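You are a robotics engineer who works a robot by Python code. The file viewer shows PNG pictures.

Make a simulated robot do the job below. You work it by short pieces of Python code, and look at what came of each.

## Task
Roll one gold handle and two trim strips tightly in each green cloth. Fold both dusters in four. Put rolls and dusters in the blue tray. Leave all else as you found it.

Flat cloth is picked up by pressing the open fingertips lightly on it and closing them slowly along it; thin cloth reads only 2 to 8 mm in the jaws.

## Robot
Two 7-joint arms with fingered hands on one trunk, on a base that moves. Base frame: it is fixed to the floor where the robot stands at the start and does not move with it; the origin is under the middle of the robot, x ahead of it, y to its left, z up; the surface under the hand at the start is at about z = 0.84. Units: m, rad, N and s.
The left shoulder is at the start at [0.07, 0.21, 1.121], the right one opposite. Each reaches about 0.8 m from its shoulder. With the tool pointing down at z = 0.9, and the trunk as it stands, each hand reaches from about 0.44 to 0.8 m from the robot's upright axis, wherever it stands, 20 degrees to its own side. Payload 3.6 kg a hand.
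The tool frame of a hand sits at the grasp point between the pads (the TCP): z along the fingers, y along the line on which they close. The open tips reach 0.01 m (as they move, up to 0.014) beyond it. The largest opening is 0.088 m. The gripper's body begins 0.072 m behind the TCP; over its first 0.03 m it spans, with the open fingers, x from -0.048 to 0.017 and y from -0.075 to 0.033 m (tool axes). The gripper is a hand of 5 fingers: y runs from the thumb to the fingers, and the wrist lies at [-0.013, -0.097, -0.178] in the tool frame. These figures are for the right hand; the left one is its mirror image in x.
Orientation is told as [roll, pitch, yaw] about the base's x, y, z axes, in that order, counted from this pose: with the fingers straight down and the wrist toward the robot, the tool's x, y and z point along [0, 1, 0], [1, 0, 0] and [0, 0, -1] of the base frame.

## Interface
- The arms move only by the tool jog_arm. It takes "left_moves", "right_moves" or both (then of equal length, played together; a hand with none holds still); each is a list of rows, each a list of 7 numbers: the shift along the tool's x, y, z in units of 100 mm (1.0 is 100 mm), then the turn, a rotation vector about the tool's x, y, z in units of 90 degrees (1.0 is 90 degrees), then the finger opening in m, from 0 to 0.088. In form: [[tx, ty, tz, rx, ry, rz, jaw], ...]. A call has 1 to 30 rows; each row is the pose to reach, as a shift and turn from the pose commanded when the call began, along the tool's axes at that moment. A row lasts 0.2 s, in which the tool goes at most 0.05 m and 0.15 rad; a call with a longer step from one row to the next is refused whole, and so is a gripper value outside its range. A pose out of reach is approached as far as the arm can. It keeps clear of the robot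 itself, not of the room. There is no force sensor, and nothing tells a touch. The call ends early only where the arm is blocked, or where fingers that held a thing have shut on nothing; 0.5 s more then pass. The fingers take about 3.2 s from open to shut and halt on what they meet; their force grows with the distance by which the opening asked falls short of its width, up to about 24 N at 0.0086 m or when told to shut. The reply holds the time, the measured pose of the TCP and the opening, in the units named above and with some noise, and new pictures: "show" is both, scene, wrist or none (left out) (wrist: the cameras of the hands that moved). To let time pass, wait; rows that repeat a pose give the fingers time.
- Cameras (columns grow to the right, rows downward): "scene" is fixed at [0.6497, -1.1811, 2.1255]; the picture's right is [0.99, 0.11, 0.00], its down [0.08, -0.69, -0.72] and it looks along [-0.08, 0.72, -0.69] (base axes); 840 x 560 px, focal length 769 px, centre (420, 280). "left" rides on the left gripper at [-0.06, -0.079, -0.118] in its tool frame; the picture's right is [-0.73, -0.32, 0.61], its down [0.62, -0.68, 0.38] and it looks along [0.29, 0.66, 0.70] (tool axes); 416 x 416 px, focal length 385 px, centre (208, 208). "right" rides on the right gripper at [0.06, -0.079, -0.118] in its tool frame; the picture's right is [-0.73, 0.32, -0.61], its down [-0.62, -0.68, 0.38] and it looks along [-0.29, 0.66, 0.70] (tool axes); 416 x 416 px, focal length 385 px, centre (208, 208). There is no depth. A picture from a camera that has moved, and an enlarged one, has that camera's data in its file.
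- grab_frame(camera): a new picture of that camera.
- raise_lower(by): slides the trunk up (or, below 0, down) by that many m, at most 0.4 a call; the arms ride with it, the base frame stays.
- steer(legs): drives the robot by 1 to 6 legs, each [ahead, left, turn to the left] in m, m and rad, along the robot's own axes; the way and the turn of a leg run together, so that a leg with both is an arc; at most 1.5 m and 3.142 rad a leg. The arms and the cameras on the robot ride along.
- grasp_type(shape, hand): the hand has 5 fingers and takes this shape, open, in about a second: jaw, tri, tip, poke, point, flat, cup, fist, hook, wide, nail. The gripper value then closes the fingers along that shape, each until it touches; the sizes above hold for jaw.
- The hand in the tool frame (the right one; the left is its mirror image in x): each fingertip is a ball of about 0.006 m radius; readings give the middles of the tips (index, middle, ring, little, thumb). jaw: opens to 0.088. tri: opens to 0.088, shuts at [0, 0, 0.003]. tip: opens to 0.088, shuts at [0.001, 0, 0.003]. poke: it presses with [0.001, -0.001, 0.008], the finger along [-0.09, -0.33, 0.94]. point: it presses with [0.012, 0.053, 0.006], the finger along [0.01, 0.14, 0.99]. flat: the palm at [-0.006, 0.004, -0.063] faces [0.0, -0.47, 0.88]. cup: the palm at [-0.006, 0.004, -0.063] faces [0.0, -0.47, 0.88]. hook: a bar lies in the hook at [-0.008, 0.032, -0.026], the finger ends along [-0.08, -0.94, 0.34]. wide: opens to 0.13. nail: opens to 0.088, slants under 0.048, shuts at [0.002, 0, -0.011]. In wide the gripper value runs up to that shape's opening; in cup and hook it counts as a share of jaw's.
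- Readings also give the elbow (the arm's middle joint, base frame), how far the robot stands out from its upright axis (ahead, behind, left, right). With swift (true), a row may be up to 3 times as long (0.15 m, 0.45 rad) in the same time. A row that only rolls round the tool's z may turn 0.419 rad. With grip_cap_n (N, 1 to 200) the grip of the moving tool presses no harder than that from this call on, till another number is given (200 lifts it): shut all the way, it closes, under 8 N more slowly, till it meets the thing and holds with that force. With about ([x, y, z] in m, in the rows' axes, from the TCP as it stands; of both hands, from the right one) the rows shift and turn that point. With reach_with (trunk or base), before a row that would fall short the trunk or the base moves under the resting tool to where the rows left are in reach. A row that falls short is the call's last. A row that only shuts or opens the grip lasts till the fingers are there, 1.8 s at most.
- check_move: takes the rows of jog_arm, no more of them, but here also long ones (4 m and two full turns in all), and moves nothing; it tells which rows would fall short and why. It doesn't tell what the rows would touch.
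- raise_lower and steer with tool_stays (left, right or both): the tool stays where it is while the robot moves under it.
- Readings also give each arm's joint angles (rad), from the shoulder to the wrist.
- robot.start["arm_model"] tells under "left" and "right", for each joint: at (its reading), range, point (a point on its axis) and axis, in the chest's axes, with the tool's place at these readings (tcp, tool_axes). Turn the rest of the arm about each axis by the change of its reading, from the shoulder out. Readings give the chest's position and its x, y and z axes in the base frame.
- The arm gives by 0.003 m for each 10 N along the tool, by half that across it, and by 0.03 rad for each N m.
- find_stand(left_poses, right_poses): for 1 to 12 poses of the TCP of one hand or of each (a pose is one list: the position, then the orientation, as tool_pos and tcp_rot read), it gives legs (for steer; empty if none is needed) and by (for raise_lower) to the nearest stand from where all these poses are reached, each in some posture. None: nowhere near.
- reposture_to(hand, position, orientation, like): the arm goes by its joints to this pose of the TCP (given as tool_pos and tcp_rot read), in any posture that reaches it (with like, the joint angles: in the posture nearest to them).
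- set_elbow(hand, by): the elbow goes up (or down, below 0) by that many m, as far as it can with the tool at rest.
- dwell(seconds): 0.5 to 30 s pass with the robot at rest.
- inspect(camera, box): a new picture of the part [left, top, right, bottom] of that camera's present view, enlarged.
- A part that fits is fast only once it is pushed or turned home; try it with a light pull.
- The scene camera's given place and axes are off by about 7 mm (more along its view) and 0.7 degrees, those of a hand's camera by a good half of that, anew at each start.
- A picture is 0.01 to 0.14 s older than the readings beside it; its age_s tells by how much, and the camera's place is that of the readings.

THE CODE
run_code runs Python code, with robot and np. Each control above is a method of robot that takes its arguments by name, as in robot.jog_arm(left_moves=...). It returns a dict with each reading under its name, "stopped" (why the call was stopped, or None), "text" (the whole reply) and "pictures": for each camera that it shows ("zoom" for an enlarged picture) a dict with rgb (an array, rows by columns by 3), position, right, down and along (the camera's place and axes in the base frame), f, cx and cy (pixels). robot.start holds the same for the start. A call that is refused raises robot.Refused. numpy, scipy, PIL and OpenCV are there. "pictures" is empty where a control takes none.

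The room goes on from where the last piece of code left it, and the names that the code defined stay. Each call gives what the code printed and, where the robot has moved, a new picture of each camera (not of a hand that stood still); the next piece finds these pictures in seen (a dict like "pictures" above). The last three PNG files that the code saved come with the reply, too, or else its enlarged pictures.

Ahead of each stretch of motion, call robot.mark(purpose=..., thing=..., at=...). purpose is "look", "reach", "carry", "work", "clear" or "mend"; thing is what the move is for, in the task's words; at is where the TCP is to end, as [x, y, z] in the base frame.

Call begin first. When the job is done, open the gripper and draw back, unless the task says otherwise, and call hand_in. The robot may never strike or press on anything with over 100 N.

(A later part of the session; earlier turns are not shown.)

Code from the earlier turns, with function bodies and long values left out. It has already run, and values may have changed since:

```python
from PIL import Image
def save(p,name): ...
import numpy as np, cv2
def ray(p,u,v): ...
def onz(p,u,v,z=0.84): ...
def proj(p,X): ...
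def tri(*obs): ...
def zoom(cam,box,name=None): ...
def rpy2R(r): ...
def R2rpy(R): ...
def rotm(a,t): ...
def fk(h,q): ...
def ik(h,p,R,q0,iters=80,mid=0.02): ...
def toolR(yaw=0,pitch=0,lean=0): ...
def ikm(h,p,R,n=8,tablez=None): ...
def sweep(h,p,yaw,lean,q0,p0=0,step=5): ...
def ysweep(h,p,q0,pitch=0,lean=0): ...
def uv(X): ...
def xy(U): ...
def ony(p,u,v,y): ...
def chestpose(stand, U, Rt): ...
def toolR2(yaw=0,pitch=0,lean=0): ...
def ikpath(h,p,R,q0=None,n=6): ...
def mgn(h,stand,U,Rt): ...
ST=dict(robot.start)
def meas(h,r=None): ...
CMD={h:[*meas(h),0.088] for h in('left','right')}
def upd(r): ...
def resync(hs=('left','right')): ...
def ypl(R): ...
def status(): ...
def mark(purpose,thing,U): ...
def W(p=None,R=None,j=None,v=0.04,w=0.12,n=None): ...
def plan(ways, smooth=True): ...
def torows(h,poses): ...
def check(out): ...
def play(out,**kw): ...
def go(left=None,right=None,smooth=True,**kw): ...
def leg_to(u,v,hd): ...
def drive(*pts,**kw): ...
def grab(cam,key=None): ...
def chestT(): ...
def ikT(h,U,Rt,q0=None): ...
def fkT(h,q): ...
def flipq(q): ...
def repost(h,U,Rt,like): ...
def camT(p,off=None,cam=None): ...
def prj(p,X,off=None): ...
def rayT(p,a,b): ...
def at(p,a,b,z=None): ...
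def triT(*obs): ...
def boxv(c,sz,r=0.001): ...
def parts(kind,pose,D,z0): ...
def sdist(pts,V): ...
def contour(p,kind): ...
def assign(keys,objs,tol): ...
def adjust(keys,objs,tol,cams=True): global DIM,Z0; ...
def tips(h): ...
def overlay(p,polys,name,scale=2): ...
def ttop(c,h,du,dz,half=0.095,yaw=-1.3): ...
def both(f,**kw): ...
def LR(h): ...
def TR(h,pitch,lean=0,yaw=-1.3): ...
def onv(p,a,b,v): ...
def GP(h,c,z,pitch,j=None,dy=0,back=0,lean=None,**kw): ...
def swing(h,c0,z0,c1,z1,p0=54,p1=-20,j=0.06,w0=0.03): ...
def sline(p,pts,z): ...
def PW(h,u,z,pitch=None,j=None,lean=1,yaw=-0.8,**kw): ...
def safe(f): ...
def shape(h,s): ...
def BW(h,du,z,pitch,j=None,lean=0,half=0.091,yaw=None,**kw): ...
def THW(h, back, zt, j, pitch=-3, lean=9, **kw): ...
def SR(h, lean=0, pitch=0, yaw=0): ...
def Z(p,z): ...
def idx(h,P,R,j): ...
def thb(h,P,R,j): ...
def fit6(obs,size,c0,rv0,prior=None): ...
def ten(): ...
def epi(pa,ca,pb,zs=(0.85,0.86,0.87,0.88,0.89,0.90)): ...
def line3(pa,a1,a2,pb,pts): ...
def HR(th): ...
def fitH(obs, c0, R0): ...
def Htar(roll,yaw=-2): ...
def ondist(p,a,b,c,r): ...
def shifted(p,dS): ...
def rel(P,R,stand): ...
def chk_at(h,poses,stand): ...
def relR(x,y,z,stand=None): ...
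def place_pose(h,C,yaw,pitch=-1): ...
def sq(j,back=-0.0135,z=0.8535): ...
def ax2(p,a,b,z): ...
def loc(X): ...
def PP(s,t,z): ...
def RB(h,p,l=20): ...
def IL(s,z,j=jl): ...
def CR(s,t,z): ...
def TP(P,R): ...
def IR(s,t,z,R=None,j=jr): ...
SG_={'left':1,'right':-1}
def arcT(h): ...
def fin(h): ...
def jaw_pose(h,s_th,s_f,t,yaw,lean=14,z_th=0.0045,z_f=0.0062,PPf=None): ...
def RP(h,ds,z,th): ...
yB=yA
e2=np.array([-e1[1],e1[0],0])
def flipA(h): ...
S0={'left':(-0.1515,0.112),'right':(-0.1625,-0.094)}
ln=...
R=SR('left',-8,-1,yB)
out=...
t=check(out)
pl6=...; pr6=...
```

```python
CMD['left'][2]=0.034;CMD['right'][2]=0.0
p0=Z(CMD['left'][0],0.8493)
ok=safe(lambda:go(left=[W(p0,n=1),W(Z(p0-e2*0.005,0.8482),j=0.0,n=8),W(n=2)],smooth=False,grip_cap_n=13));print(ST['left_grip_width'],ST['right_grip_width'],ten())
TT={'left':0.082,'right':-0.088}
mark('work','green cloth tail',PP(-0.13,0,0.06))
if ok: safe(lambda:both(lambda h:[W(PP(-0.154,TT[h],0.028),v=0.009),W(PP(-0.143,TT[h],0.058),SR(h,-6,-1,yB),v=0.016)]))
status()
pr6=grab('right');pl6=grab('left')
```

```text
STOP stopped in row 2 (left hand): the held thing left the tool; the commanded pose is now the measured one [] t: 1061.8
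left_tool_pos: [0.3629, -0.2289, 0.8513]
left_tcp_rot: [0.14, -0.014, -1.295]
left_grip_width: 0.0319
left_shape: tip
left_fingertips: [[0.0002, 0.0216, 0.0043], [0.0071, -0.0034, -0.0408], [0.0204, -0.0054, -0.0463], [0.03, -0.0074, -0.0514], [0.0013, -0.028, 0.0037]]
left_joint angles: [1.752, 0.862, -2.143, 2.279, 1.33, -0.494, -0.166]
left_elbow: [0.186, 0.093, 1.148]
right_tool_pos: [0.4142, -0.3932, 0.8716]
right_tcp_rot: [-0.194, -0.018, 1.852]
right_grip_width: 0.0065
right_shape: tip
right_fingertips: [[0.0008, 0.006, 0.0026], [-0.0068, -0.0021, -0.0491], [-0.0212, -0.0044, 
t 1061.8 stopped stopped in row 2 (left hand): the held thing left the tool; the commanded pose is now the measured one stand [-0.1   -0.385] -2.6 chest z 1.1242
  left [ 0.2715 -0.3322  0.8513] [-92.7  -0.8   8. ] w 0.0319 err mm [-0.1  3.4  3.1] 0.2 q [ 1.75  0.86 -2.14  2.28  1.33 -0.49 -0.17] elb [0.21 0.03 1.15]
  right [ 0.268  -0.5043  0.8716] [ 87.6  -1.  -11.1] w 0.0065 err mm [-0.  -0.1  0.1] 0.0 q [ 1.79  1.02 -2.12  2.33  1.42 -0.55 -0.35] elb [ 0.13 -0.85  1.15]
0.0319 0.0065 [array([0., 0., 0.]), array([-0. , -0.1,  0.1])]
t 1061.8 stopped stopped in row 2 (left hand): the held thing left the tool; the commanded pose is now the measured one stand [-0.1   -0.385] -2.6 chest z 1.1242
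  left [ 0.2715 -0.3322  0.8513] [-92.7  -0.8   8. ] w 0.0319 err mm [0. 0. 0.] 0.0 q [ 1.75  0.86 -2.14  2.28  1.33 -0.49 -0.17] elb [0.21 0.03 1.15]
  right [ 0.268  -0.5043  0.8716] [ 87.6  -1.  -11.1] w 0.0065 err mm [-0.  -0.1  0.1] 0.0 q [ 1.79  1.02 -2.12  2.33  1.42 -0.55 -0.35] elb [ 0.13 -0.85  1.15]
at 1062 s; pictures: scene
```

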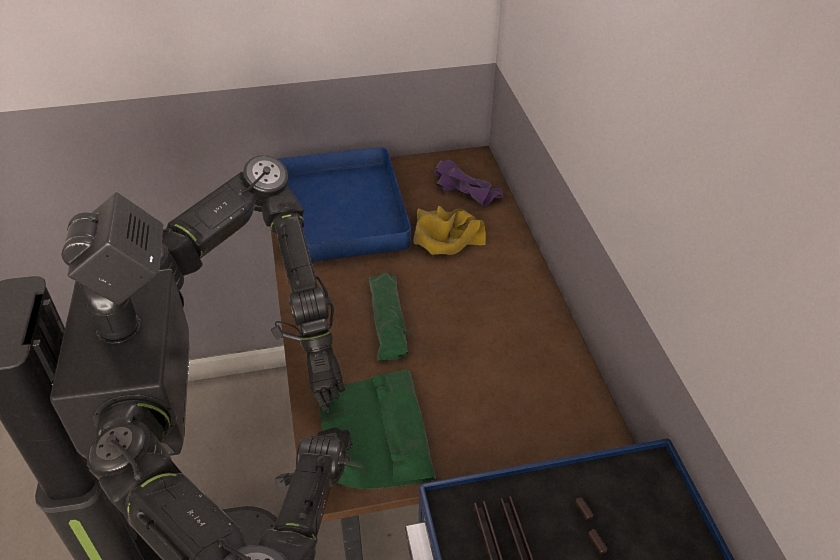

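```python
CMD['left'][2]=0.032;CMD['right'][2]=0.0
p0=CMD['left'][0].copy()
ok=safe(lambda:go(left=[W(Z(p0,0.857),n=1),W(Z(p0+e2*0.002,0.857),j=0.04,n=2)],smooth=False));print(ten(),ST['left_grip_width'],ST['left_fingertips'])
pl6=grab('left')
if ok:
    p0=CMD['left'][0].copy()
    ok=safe(lambda:go(left=[W(Z(p0,0.8497),n=2),W(Z(p0-e2*0.006,0.8482),j=0.0,n=9),W(n=2)],smooth=False,grip_cap_n=14));print(ST['left_grip_width'],ST['right_grip_width'],ten())
pl6=grab('left')
```

```text
[array([ 0.8,  0.7, -1.1]), array([0. , 0.1, 0.2])] 0.0384 [[-0.0001, 0.026, 0.0036], [0.0071, -0.0034, -0.0408], [0.0204, -0.0054, -0.0463], [0.03, -0.0074, -0.0514], [0.0004, -0.0268, 0.0033]]
0.0062 0.0065 [array([-0.1,  0.5,  0.2]), array([-0.3,  0.3,  0.4])]
at 1068 s; pictures: scene, left
```

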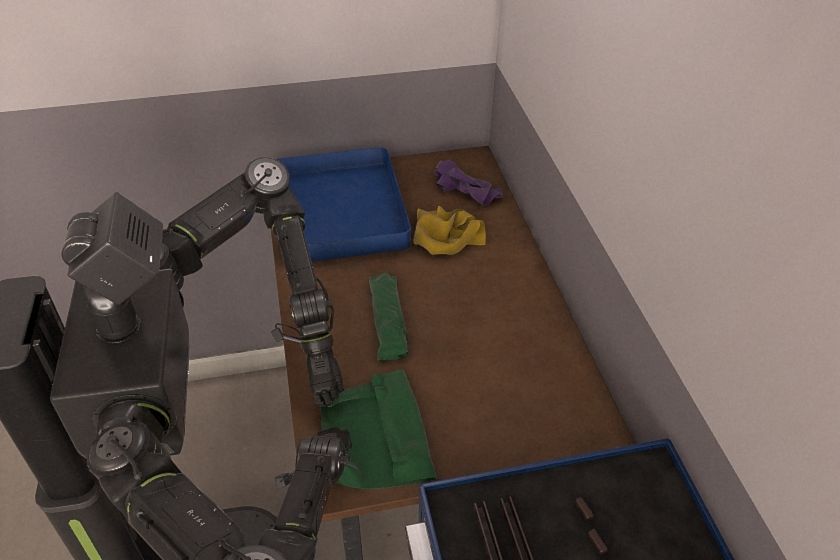

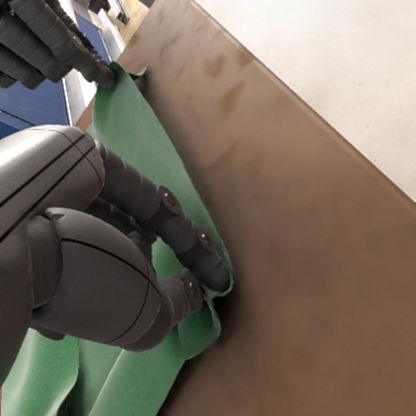

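```python
print(loc(CMD['left'][0]))
TT={'left':0.083,'right':-0.088}
mark('work','green cloth tail',PP(-0.13,0,0.06))
ok=safe(lambda:both(lambda h:[W(PP(-0.154,TT[h],0.028),v=0.009),W(PP(-0.141,TT[h],0.058),SR(h,-6,-1,yB),v=0.016)]))
status()
pr6=grab('right');pl6=grab('left');zs=zoom('scene',[310,355,490,505],'zs.png');zs['cam']='scene'
```

```text
[-0.1589  0.0807  0.0067]
t 1069.5 stopped None stand [-0.1   -0.385] -2.6 chest z 1.1245
  left [ 0.29   -0.334   0.8986] [-92.6  -1.1   5.9] w 0.0031 err mm [ 0.7  0.8 -0.9] 0.1 q [ 1.86  0.87 -2.08  2.23  1.68 -0.57 -0.37] elb [0.2  0.03 1.17]
  right [ 0.2818 -0.5052  0.9003] [87.5 -1.  -6.1] w 0.0065 err mm [-0.1  0.4  0.8] 0.2 q [ 1.83  1.   -2.04  2.25  1.74 -0.64 -0.52] elb [ 0.13 -0.85  1.16]
at 1069 s; pictures: scene, right, left, zs.png
```

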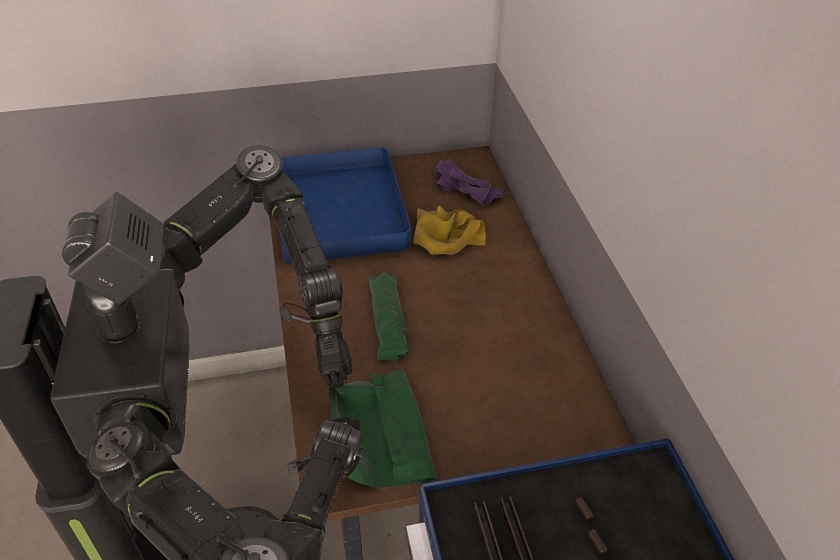

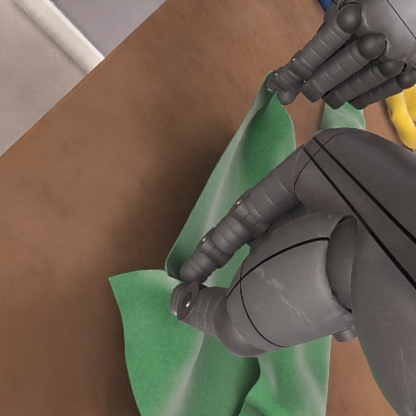

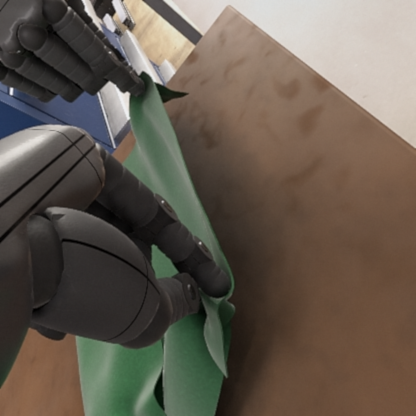

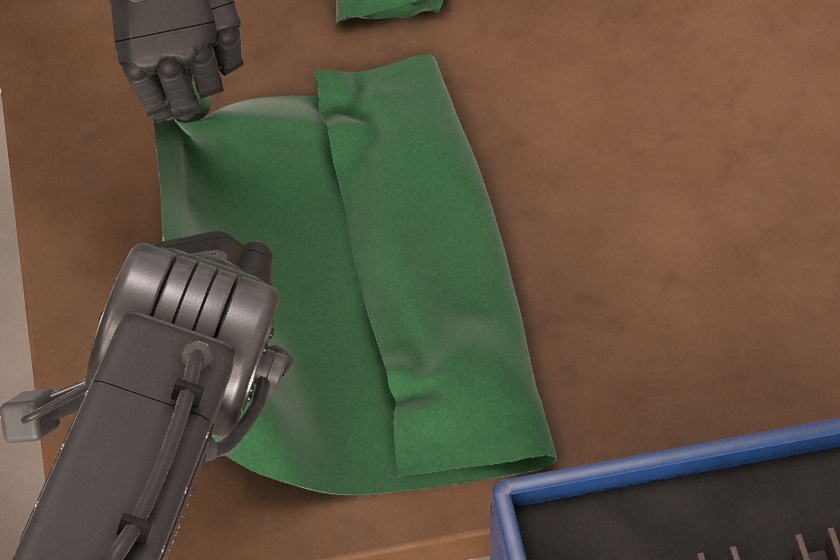

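```python
TT={'left':0.085,'right':-0.084}
def arcA(h):
    k=0.004 if h=='left' else 0.0
    pts=[(-0.120,0.090,0),(-0.076,0.118,5),(-0.031,0.125,10),(0.016,0.114,14),(0.053,0.087,14)]
    return [W(PP(s-k*(s+0.03)/0.13,TT[h],z+0.003-k*z/0.13),SR(h,l,-1,yB),v=0.022) for s,z,l in pts]
out=plan({h:arcA(h) for h in TT});t=check(out);print(t[:200])
if 'every row' in t:
    mark('work','green cloth tail',PP(0.053,0,0.09))
    safe(lambda:play(out));status()
    pr6=grab('right');pl6=grab('left');zs=zoom('scene',[330,345,490,495],'zs.png');zs['cam']='scene'
```

```text
every row is in reach
left fingertips at the last pose, as now bent (base frame): [[0.561, -0.17, 0.928], [0.582, -0.163, 0.974], [0.595, -0.156, 0.976], [0.605, -0.152, 0.977], [0.573, -0.171, 0.929]
STOP stopped in row 14 (right hand): the held thing left the tool; the commanded pose is now the measured one [] t: 1072.8
left_tool_pos: [0.5639, -0.1698, 0.9276]
left_tcp_rot: [-0.246, -0.021, -1.292]
left_grip_width: 0.0
left_shape: tip
left_fingertips: [[-0.0044, -0.0027, -0.0008], [0.0073, -0.002, -0.0468], [0.0203, -0.0045, -0.052], [0.0302, -0.006, -0.0564], [0.0049, 0.0044, -0.0001]]
left_joint angles: [1.614, 0.37, -1.778, 0.923, 2.426, -1.319, -1.091]
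left_elbow: [0.298, -0.012, 1.13]
right_tool_pos: [0.6127, -0.3326, 0.9316]
right_tcp_rot: [0.243, -0.017, 1.85]
right_grip_width: 0.0012
right_shape: tip
right_fingertips: [[0.0026, 0.0004, 0.0015], [-0.007, -0.003, -0.0471], [-0.0206, -0.0053, -
t 1072.8 stopped stopped in row 14 (right hand): the held thing left the tool; the commanded pose is now the measured one stand [-0.1   -0.385] -2.6 chest z 1.1229
  left [ 0.4809 -0.34    0.9276] [-92.5  -1.2 -14.1] w 0.0 err mm [ 0.2  1.2 -1.2] 0.4 q [ 1.61  0.37 -1.78  0.92  2.43 -1.32 -1.09] elb [ 0.28 -0.11  1.13]
  right [ 0.4755 -0.5098  0.9316] [87.5 -1.  13.9] w 0.0012 err mm [-0.3  0.3  0.1] 0.3 q [ 1.63  0.42 -1.8   0.92  2.45 -1.35 -1.13] elb [ 0.25 -0.71  1.13]
t 1072.8 stopped stopped in row 14 (right hand): the held thing left the tool; the commanded pose is now the measured one stand [-0.1   -0.385] -2.6 chest z 1.1229
  left [ 0.4809 -0.34    0.9276] [-92.5  -1.2 -14.1] w 0.0 err mm [0. 0. 0.] 0.0 q [ 1.61  0.37 -1.78  0.92  2.43 -1.32 -1.09] elb [ 0.28 -0.11  1.13]
  right [ 0.4755 -0.5098  0.9316] [87.5 -1.  13.9] w 0.0012 err mm [0. 0. 0.] 0.0 q [ 1.63  0.42 -1.8   0.92  2.45 -1.35 -1.13] elb [ 0.25 -0.71  1.13]
at 1073 s; pictures: scene, right, left, zs.png
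```

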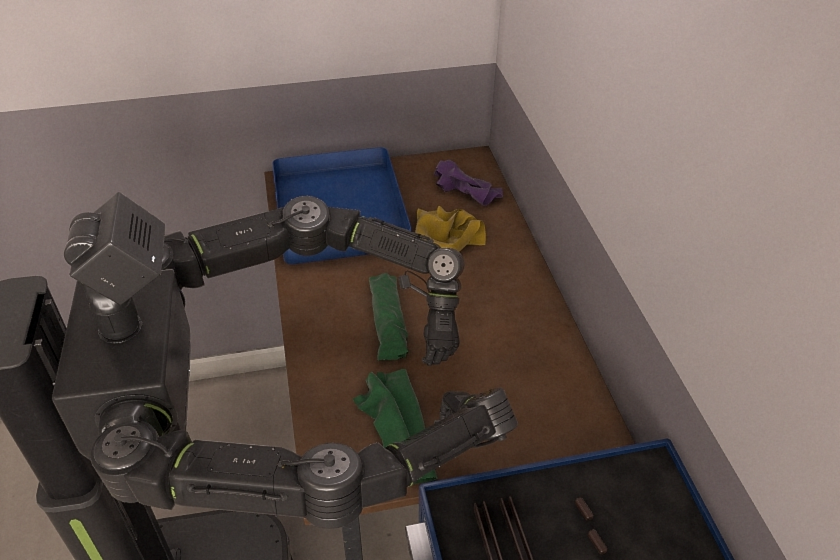

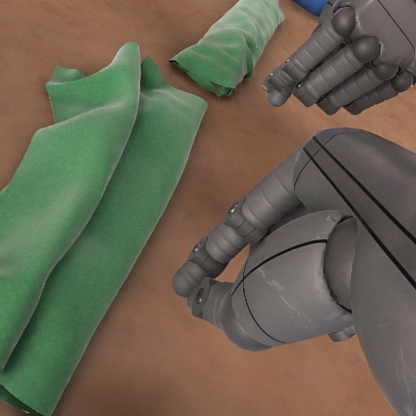

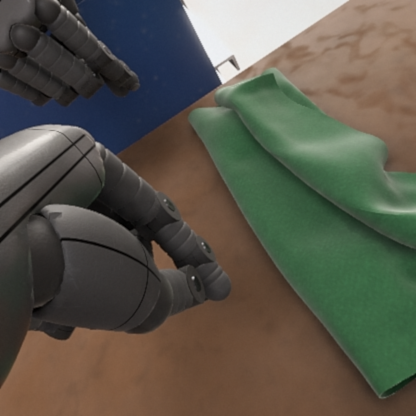

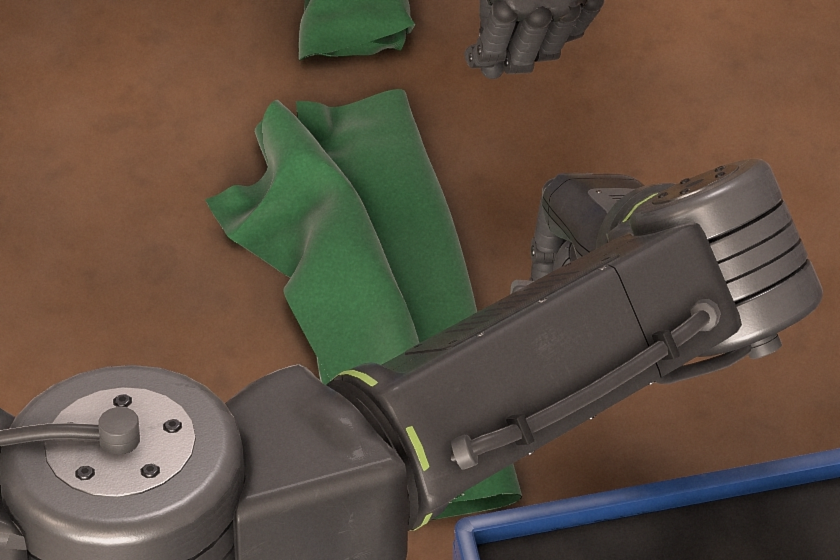

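```python
for h in('left','right'): CMD[h][2]=0.0
mark('mend','green cloth tail',PP(-0.10,0,0.08))
out=plan({h:[W(PP(-0.10,0.10*SG_[h],0.085),SR(h,0,-1,yB),0.04,v=0.035)] for h in TT})
t=check(out);print(t[:100])
if 'every row' in t:
    safe(lambda:play(out));status()
    pr6=grab('right');pl6=grab('left');zs=zoom('scene',[320,350,480,500],'zs.png');zs['cam']='scene'
    Image.fromarray(cv2.resize(pr6['rgb'],None,fx=2,fy=2,interpolation=cv2.INTER_CUBIC)).save('r.png')
    Image.fromarray(cv2.resize(pl6['rgb'],None,fx=2,fy=2,interpolation=cv2.INTER_CUBIC)).save('l.png')
```

```text
every row is in reach
left fingertips at the last pose, as now bent (base frame): [[0.41, -0.196, 0.
t 1074.6 stopped None stand [-0.1   -0.385] -2.6 chest z 1.1225
  left [ 0.3314 -0.32    0.9263] [-92.5  -1.    0. ] w 0.04 err mm [ 0.4 -0.4 -0.2] 0.1 q [ 1.83  0.86 -1.94  2.02  2.04 -0.77 -0.66] elb [0.2  0.03 1.17]
  right [ 0.3227 -0.5186  0.9261] [87.4 -1.2  0.1] w 0.0381 err mm [ 0.5  0.8 -0.4] 0.3 q [ 1.82  0.96 -1.94  2.02  2.08 -0.82 -0.76] elb [ 0.15 -0.84  1.16]
at 1075 s; pictures: scene, right, left, zs.png, r.png, l.png
```

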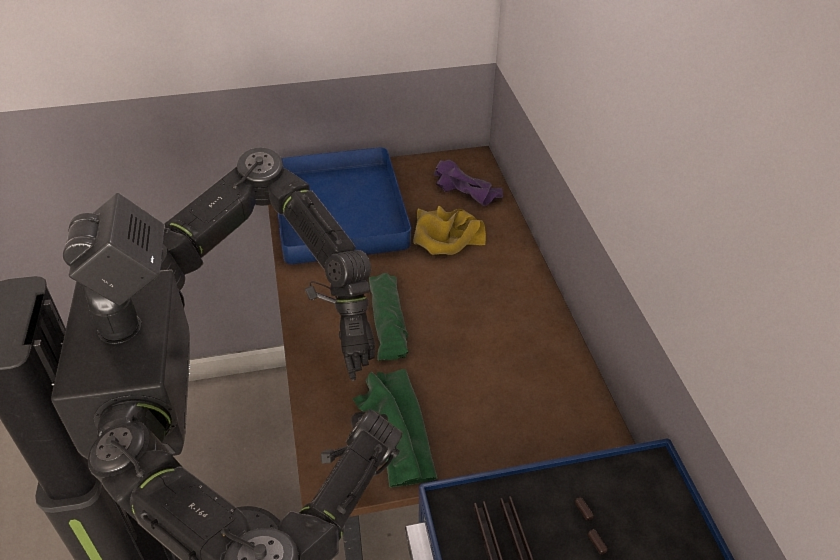

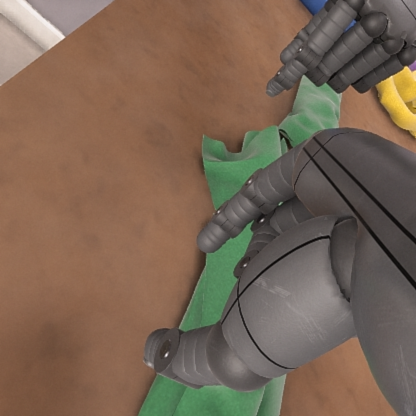

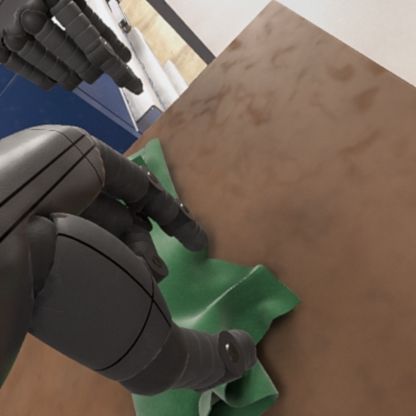

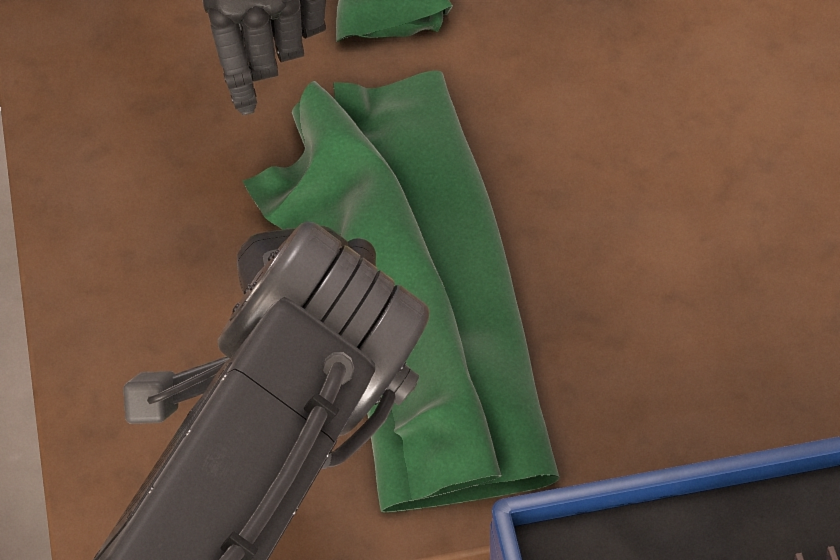

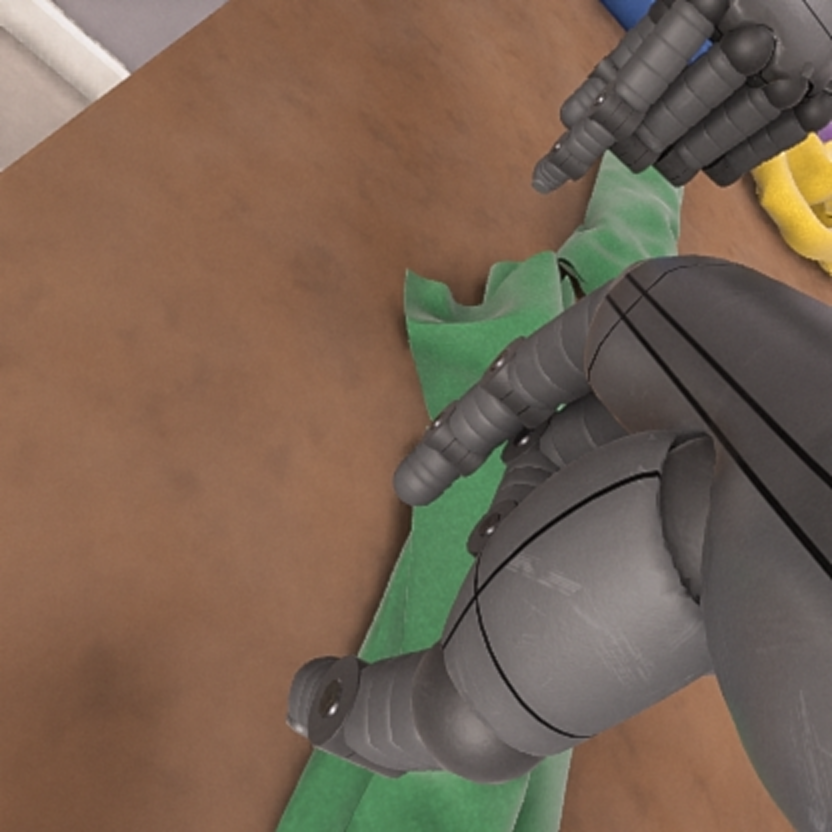

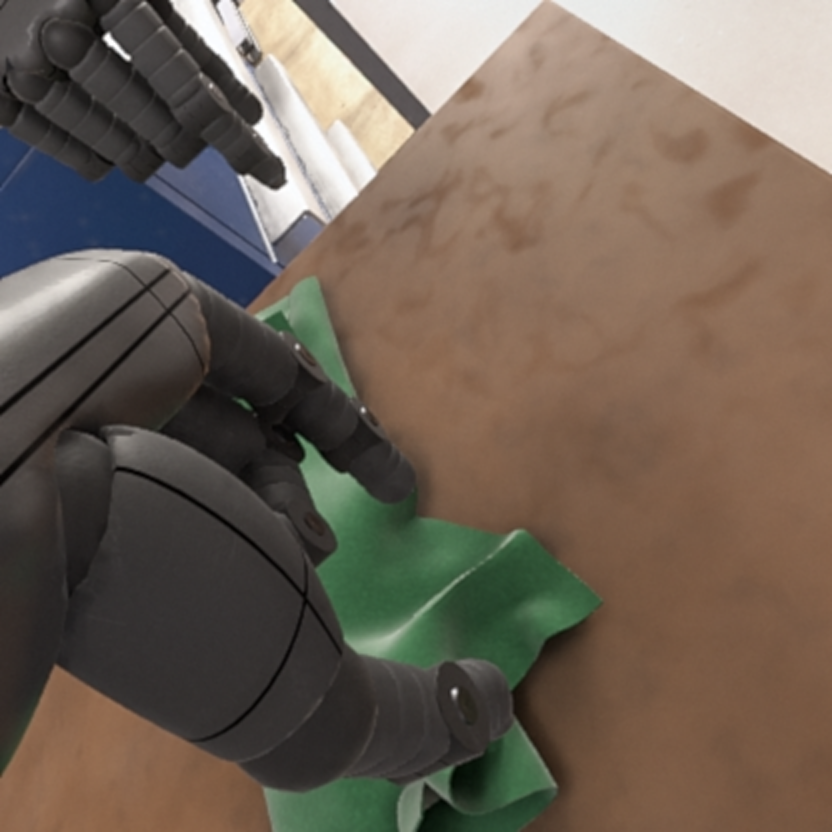

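```python
for nm,o in dict(corner=((pl6,301,301),(pr6,204,135),(zs,246,184)),ridge=((pl6,260,265),(pr6,204,165),(zs,272,225)),loopL=((pl6,277,395),(pr6,246,134),(zs,293,108)),apexL=((pr6,277,126),(zs,315,82))).items():
    X,e=triT(*o);print(nm,loc(X),e)
zr=zoom('right',[120,250,290,416],'zr.png');zr['cam']='right'
zs2=zoom('scene',[375,440,440,495],'zs2.png');zs2['cam']='scene'
print([loc(at(zs,*q,0.848)) for q in [(383,510),(372,440),(557,478),(520,330),(490,200),(443,75)]])
print('hem R',[loc(X) for X in line3(pr6,(205,280),(197,325),zs,[(392,415),(402,450),(410,495)])])
```

```text
corner [-0.1041  0.0858 -0.0034] [0.0009, 0.0008, 0.0017]
ridge [-0.0929  0.0526 -0.0002] [0.0006, 0.0014, 0.0019]
loopL [-0.0714  0.1244  0.0053] [0.0009, 0.0026, 0.003]
apexL [-0.0599  0.1199  0.0345] [0.0005, 0.0005]
[array([-0.0608, -0.1388,  0.0065]), array([-0.0604, -0.0974,  0.0065]), array([ 0.0296, -0.1359,  0.0065]), array([ 0.0272, -0.0442,  0.0065]), array([0.0264, 0.043 , 0.0065]), array([0.0151, 0.1355, 0.0065])]
hem R [array([-0.0483, -0.0872,  0.0108]), array([-0.0468, -0.112 ,  0.0162]), array([-0.0476, -0.1455,  0.0277])]
at 1075 s; pictures: zr.png, zs2.png
```

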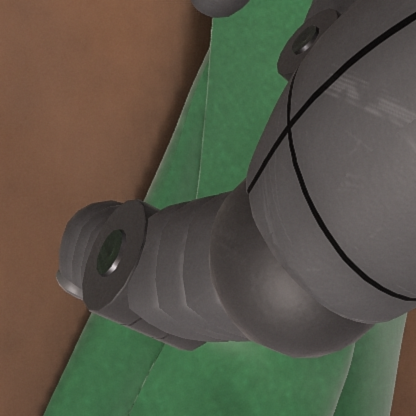

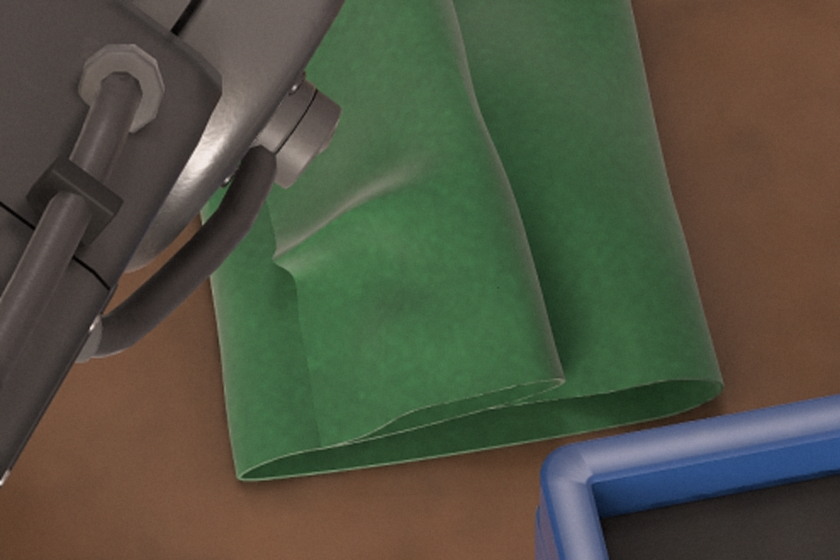

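```python
R=SR('left',-3,-1,-25)
c=np.array([-0.083,0.064])
def PL_(z,dt=0): return TP(PP(c[0],c[1]+dt,z),R)
out=plan({'left':[W(PL_(0.03),R,0.04,v=0.025),W(PL_(0.0052),v=0.008),W(PL_(0.004),j=0.0,n=9),W(n=2)],'right':[W(PP(-0.13,-0.105,0.085)),W(),W(),W()]},smooth=False)
t=check(out);print(t[:100])
if 'every row' in t:
    mark('mend','green cloth tail',PL_(0.004))
    ok=safe(lambda:play(out,grip_cap_n=12));print(ST['left_grip_width'],ST['left_fingertips'],ten())
    pl6=grab('left');save(pl6,'l0.png')
    if ok:
        safe(lambda:go(left=[W(PP(-0.09,0.068,0.025),v=0.01),W(PP(-0.125,0.078,0.04),SR('left',-3,-1,-10),v=0.015),W(PP(-0.15,0.085,0.028),SR('left',-3,-1,yB),v=0.012)]))
    status()
    pr6=grab('right');pl6=grab('left');zs=zoom('scene',[310,350,480,500],'zs.png');zs['cam']='scene'
```

```text
every row is in reach
left fingertips at the last pose, as now bent (base frame): [[0.438, -0.254, 0
0.0102 [[-0.002, 0.0061, 0.002], [0.0072, -0.0018, -0.0491], [0.0211, -0.0048, -0.0552], [0.0308, -0.0039, -0.0594], [-0.0018, -0.0058, 0.0014]] [array([-0.3, -0.3,  0.7]), array([-0.6, -0.1, -0.2])]
t 1081.5 stopped None stand [-0.1   -0.385] -2.6 chest z 1.1238
  left [ 0.2804 -0.3324  0.8693] [-92.7  -1.    2.9] w 0.0099 err mm [ 0.  -0.  -0.2] 0.2 q [ 1.8   0.85 -2.12  2.21  1.67 -0.53 -0.39] elb [0.21 0.03 1.16]
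  right [ 0.2917 -0.523   0.9262] [87.4 -1.2  0.2] w 0.0381 err mm [-0.3  0.  -0.3] 0.3 q [ 1.86  1.02 -1.98  2.14  2.03 -0.79 -0.7 ] elb [ 0.13 -0.85  1.16]
at 1082 s; pictures: scene, right, left, l0.png, zs.png
```

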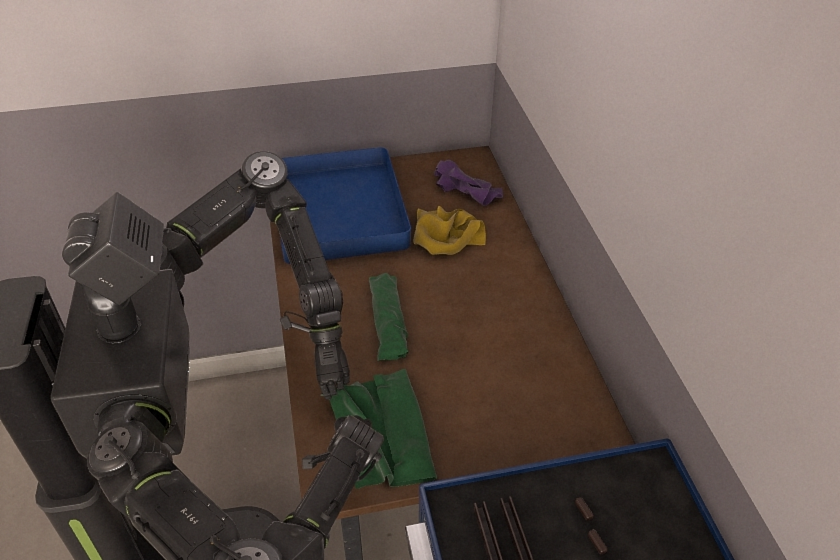

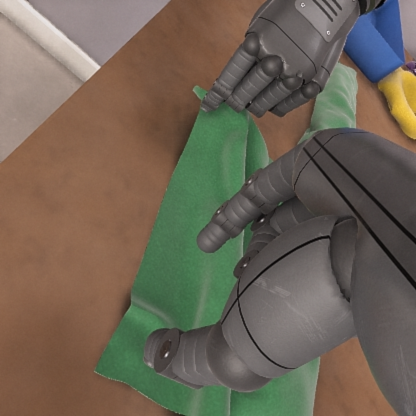

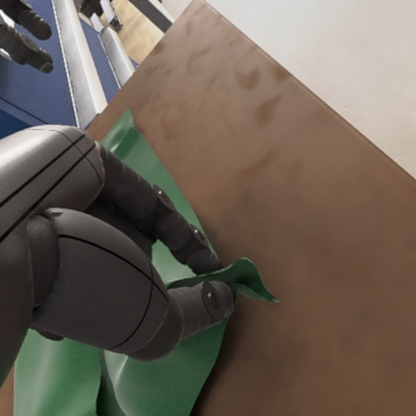

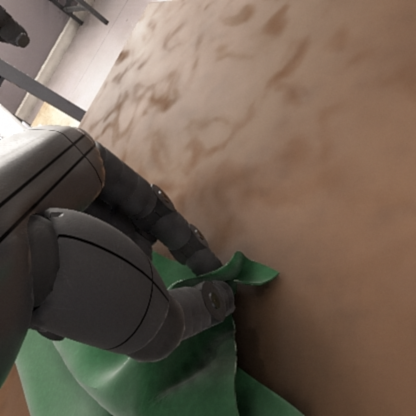

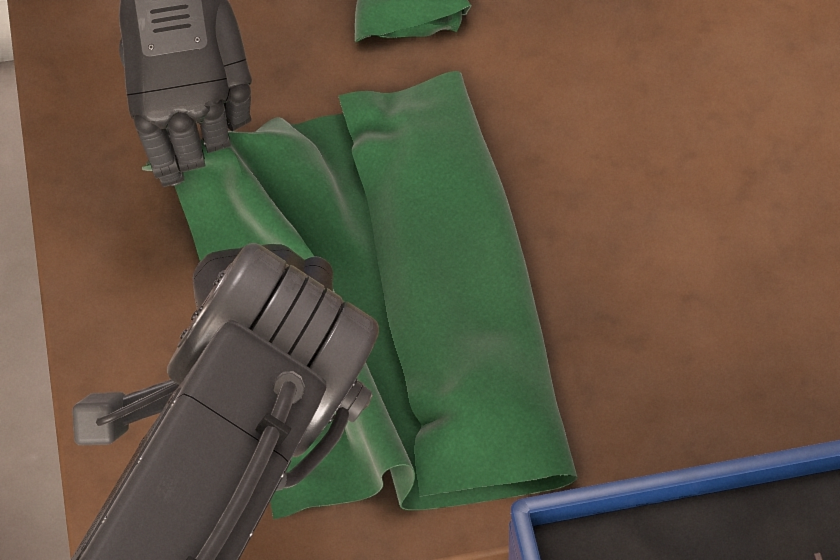

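```python
for q in [(95,371),(131,303),(150,235),(175,160),(185,414)]: print(q,loc(at(pr6,*q,0.8425)))
a=loc(at(pr6,95,371,0.8415));b=loc(at(pr6,150,235,0.8425));hy=np.degrees(np.arctan2(b[0]-a[0],b[1]-a[1]));print(hy)
ed=(b-a)[:2]/np.linalg.norm((b-a)[:2]);nn=np.array([ed[1],-ed[0]])
c=a[:2]+ed*0.040+nn*0.019;print(c)
R=SR('right',-3,-1,yB-hy)
def PR_(z): return TP(PP(c[0],c[1],z),R)
out=plan({'right':[W(PR_(0.025),R,0.044,v=0.025),W(PR_(0.0052),v=0.008),W(PR_(0.004)+e2*0.004,j=0.0,n=10),W(n=2)],'left':[W(CMD['left'][0]-e2*0.008+[0,0,-0.006]),W(),W(),W()]},smooth=False)
t=check(out);print(t[:100])
if 'every row' in t:
    mark('mend','green cloth tail',PR_(0.004))
    ok=safe(lambda:play(out,grip_cap_n=12));print(ST['right_grip_width'],ST['right_fingertips'],ten())
    pr6=grab('right');pl6=grab('left')
```

```text
(95, 371) [-0.1223 -0.1283  0.001 ]
(131, 303) [-0.1224 -0.0872  0.001 ]
(150, 235) [-0.1327 -0.0413  0.001 ]
(175, 160) [-0.145   0.0279  0.001 ]
(185, 414) [-0.0635 -0.1226  0.001 ]
-7.035529899635893
[-0.108 -0.086]
every row is in reach
left fingertips at the last pose, as now bent (base frame): [[0.373, -0.24, 0.
0.0081 [[0.0018, 0.0043, 0.0023], [-0.0073, -0.0018, -0.0494], [-0.0208, -0.0037, -0.0547], [-0.03, -0.0041, -0.059], [0.0011, -0.0065, 0.0012]] [array([-0.4,  0.1,  0.1]), array([ 0. , -0.4,  0.6])]
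at 1086 s; pictures: scene, right, left
```

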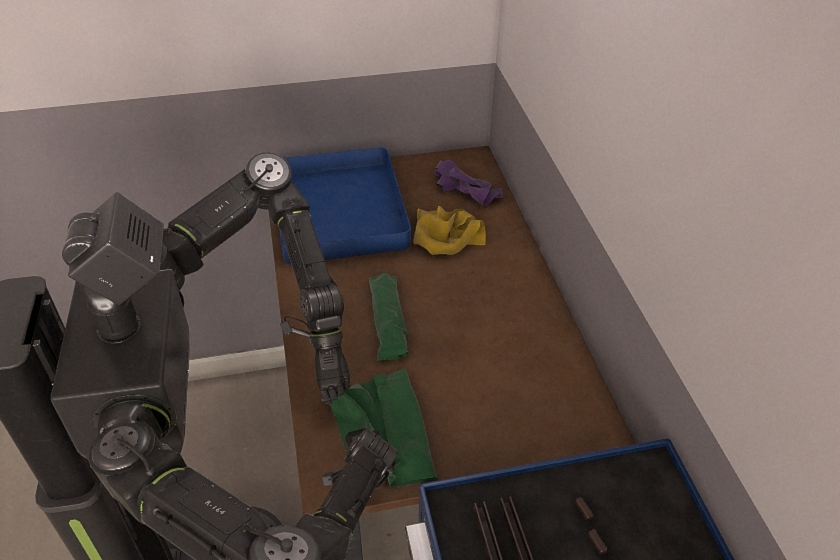

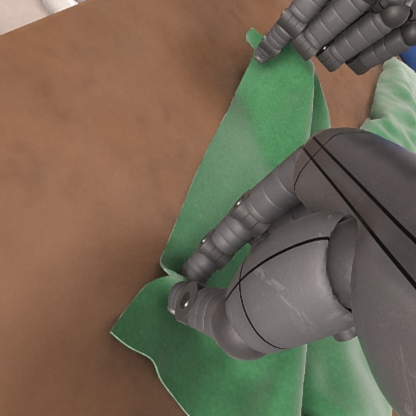

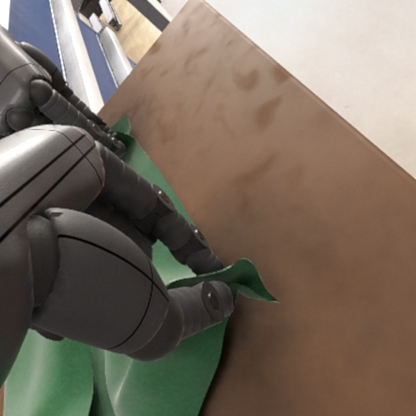

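```python
R=SR('right',-3,-3,yB-hy)
c=c+np.array([0.0,0.0])
go(right=[W(PR_(0.009),R,0.044,n=4)],left=[W(CMD['left'][0]-e2*0.014+[0,0,-0.004])],smooth=False)
pr6=grab('right');save(pr6,'r0.png');print(loc(tips('right')[[0,4]]))
ok=safe(lambda:go(right=[W(PR_(0.0047),n=2),W(PR_(0.0036)+e2*0.003,SR('right',-3,-2,yB-hy),j=0.0,n=10),W(n=2)],smooth=False,grip_cap_n=12));print(ST['right_grip_width'],ST['right_fingertips'],ten())
pr6=grab('right');pl6=grab('left')
```

```text
[[-0.1108 -0.0595  0.0104]
 [-0.105  -0.1159  0.0077]]
0.0062 [[0.0008, 0.0047, 0.0019], [-0.0069, -0.0028, -0.0485], [-0.0211, -0.0027, -0.055], [-0.031, -0.0038, -0.0584], [0.0002, -0.006, 0.0008]] [array([-0.4,  0.3,  0. ]), array([-0.9,  0.7,  1.1])]
at 1091 s; pictures: scene, left, r0.png
```

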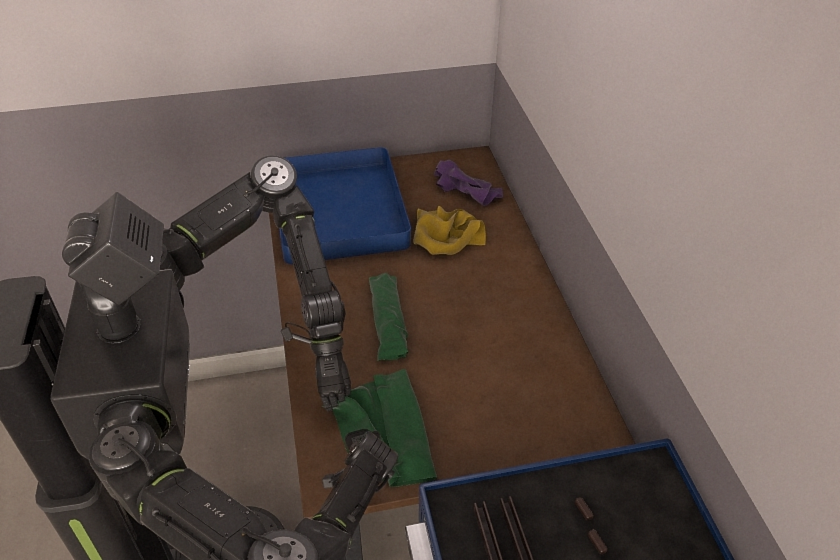

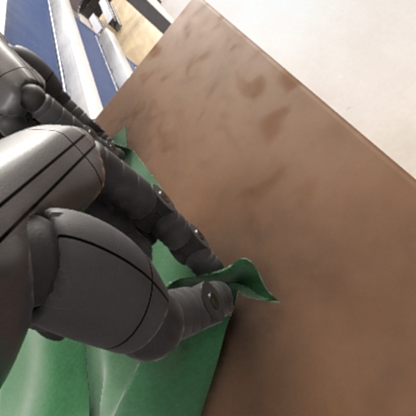

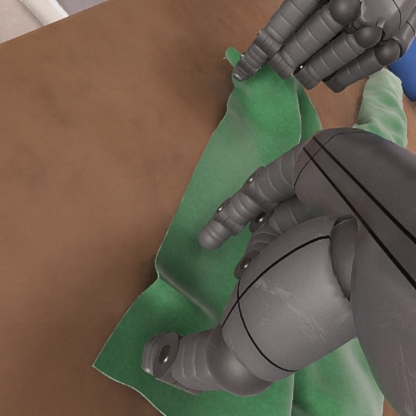

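```python
zr=zoom('right',[90,200,270,380],'zr.png');zr['cam']='right'
save(grab('right'),'r1.png')
```

```text
at 1091 s; pictures: zr.png, r1.png
```

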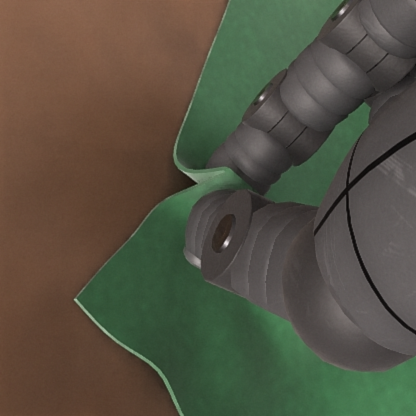

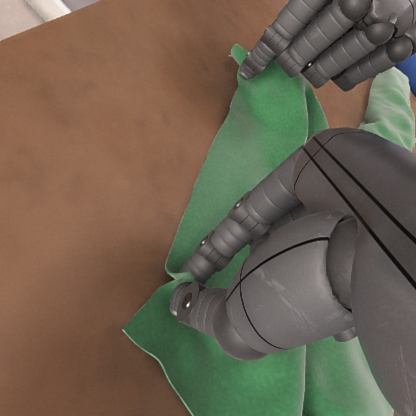

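```python
R=SR('right',-3,-2,yB)
ok=safe(lambda:go(right=[W(PP(-0.115,-0.084,0.016),v=0.01),W(PP(-0.160,-0.088,0.016),R,v=0.012),W(PP(-0.161,-0.088,0.009),v=0.008)],left=[W(PP(-0.15,0.066,0.02)),W(PP(-0.152,0.070,0.018)),W(PP(-0.15,0.058,0.014))]))
if ok:
    go(right=[W(j=0.046,n=4)])
    pr6=grab('right');save(pr6,'r0.png');zs=zoom('scene',[310,350,480,500],'zs.png');zs['cam']='scene'
```

```text
at 1096 s; pictures: scene, right, left, r0.png, zs.png
```

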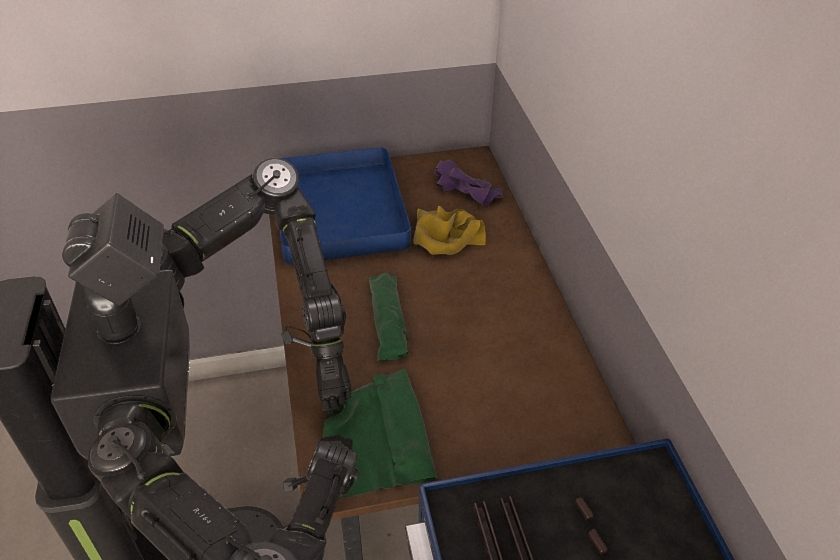

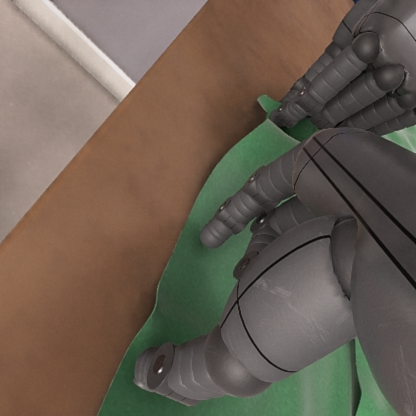

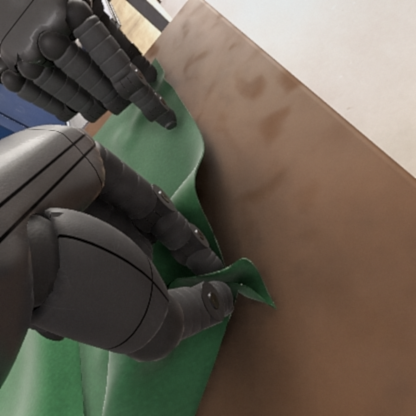

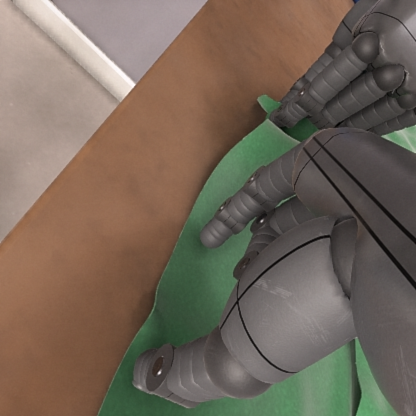

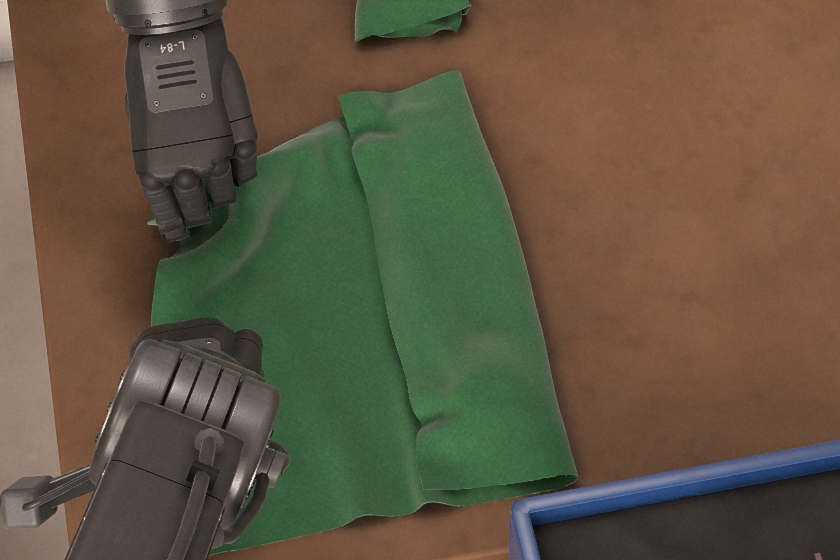

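```python
hs=[loc(at(pr6,*q,0.8415)) for q in [(155,310),(125,355),(98,416),(175,245)]];print(hs,loc(at(zs,213,552,0.8415)))
c=np.array([hs[0][0]+0.019,-0.100]);R=SR('right',-3,-2,yB)
ok=safe(lambda:go(right=[W(PR_(0.012),R,n=2),W(PR_(0.0047),n=2),W(PR_(0.0036)+e2*0.003,j=0.0,n=10),W(n=2)],smooth=False,grip_cap_n=12));print(c,ST['right_grip_width'],ST['right_fingertips'],ten())
zr=zoom('right',[90,200,270,380],'zr.png');zr['cam']='right'
```

```text
[array([-0.1685, -0.1039,  0.    ]), array([-0.1716, -0.1239,  0.    ]), array([-0.1708, -0.1435,  0.    ]), array([-0.1729, -0.0743,  0.    ])] [-0.1573 -0.142  -0.    ]
[-0.1495 -0.1   ] 0.0074 [[0.0015, 0.0041, 0.0023], [-0.0078, -0.0017, -0.049], [-0.0211, -0.0041, -0.0547], [-0.0302, -0.0048, -0.0586], [0.0, -0.0062, 0.0017]] [array([-0.6,  0.1,  0. ]), array([-0.2, -0.2,  1.4])]
at 1101 s; pictures: scene, right, zr.png
```

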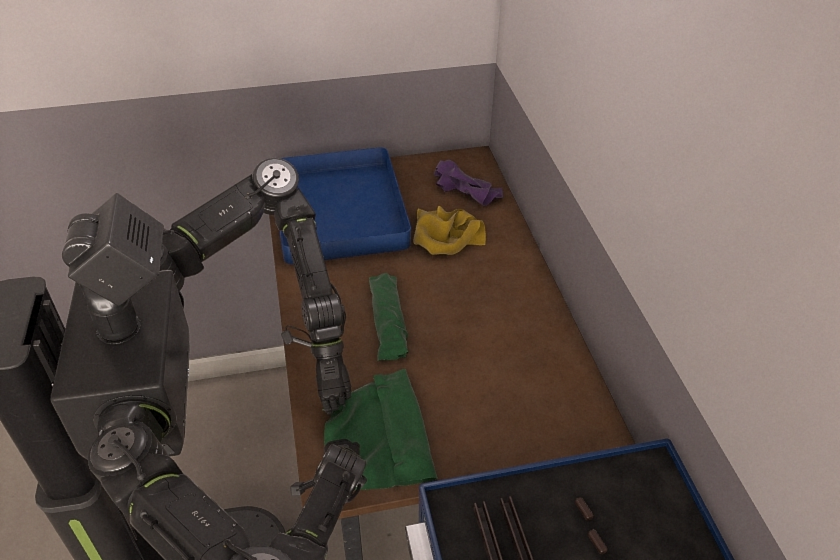

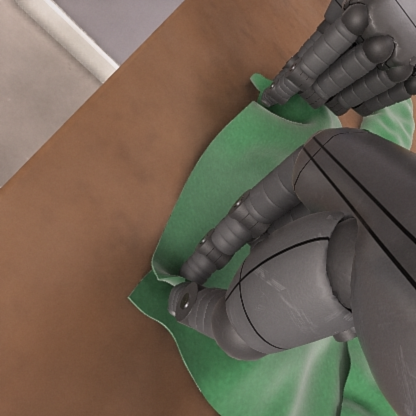

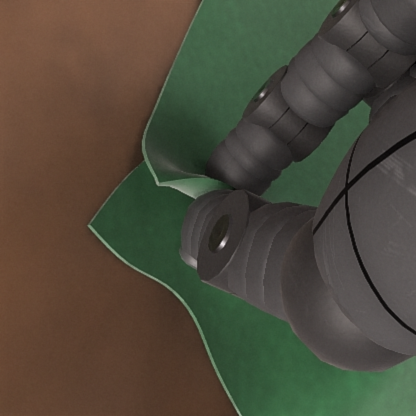

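```python
TT={'left':0.079,'right':-0.084}
def rise(h):
    pts=[(-0.150,0.022,-3),(-0.137,0.058,0),(-0.112,0.090,4),(-0.072,0.113,9),(-0.031,0.119,13)]
    return [W(PP(s,TT[h],z+0.003),SR(h,l,-1,yB),v=0.022) for s,z,l in pts]
out=plan({h:rise(h) for h in TT});t=check(out);print(t[:100])
if 'every row' in t:
    mark('work','green cloth tail',PP(-0.031,0,0.122))
    safe(lambda:play(out));status()
    pr6=grab('right');pl6=grab('left');zs=zoom('scene',[330,345,490,495],'zs.png');zs['cam']='scene'
```

```text
every row is in reach
left fingertips at the last pose, as now bent (base frame): [[0.486, -0.206, 0
t 1104.5 stopped None stand [-0.1   -0.385] -2.6 chest z 1.1228
  left [ 0.4    -0.3432  0.9626] [-92.4  -1.1 -13.1] w 0.0099 err mm [ 1.   0.4 -0.9] 0.2 q [ 1.76  0.61 -1.82  1.49  2.38 -1.11 -0.84] elb [ 0.25 -0.04  1.16]
  right [ 0.3929 -0.5062  0.9628] [87.4 -1.  13.2] w 0.0074 err mm [ 1.   0.2 -0.7] 0.2 q [ 1.76  0.69 -1.83  1.5   2.39 -1.16 -0.89] elb [ 0.2  -0.78  1.16]
at 1105 s; pictures: scene, right, left, zs.png
```

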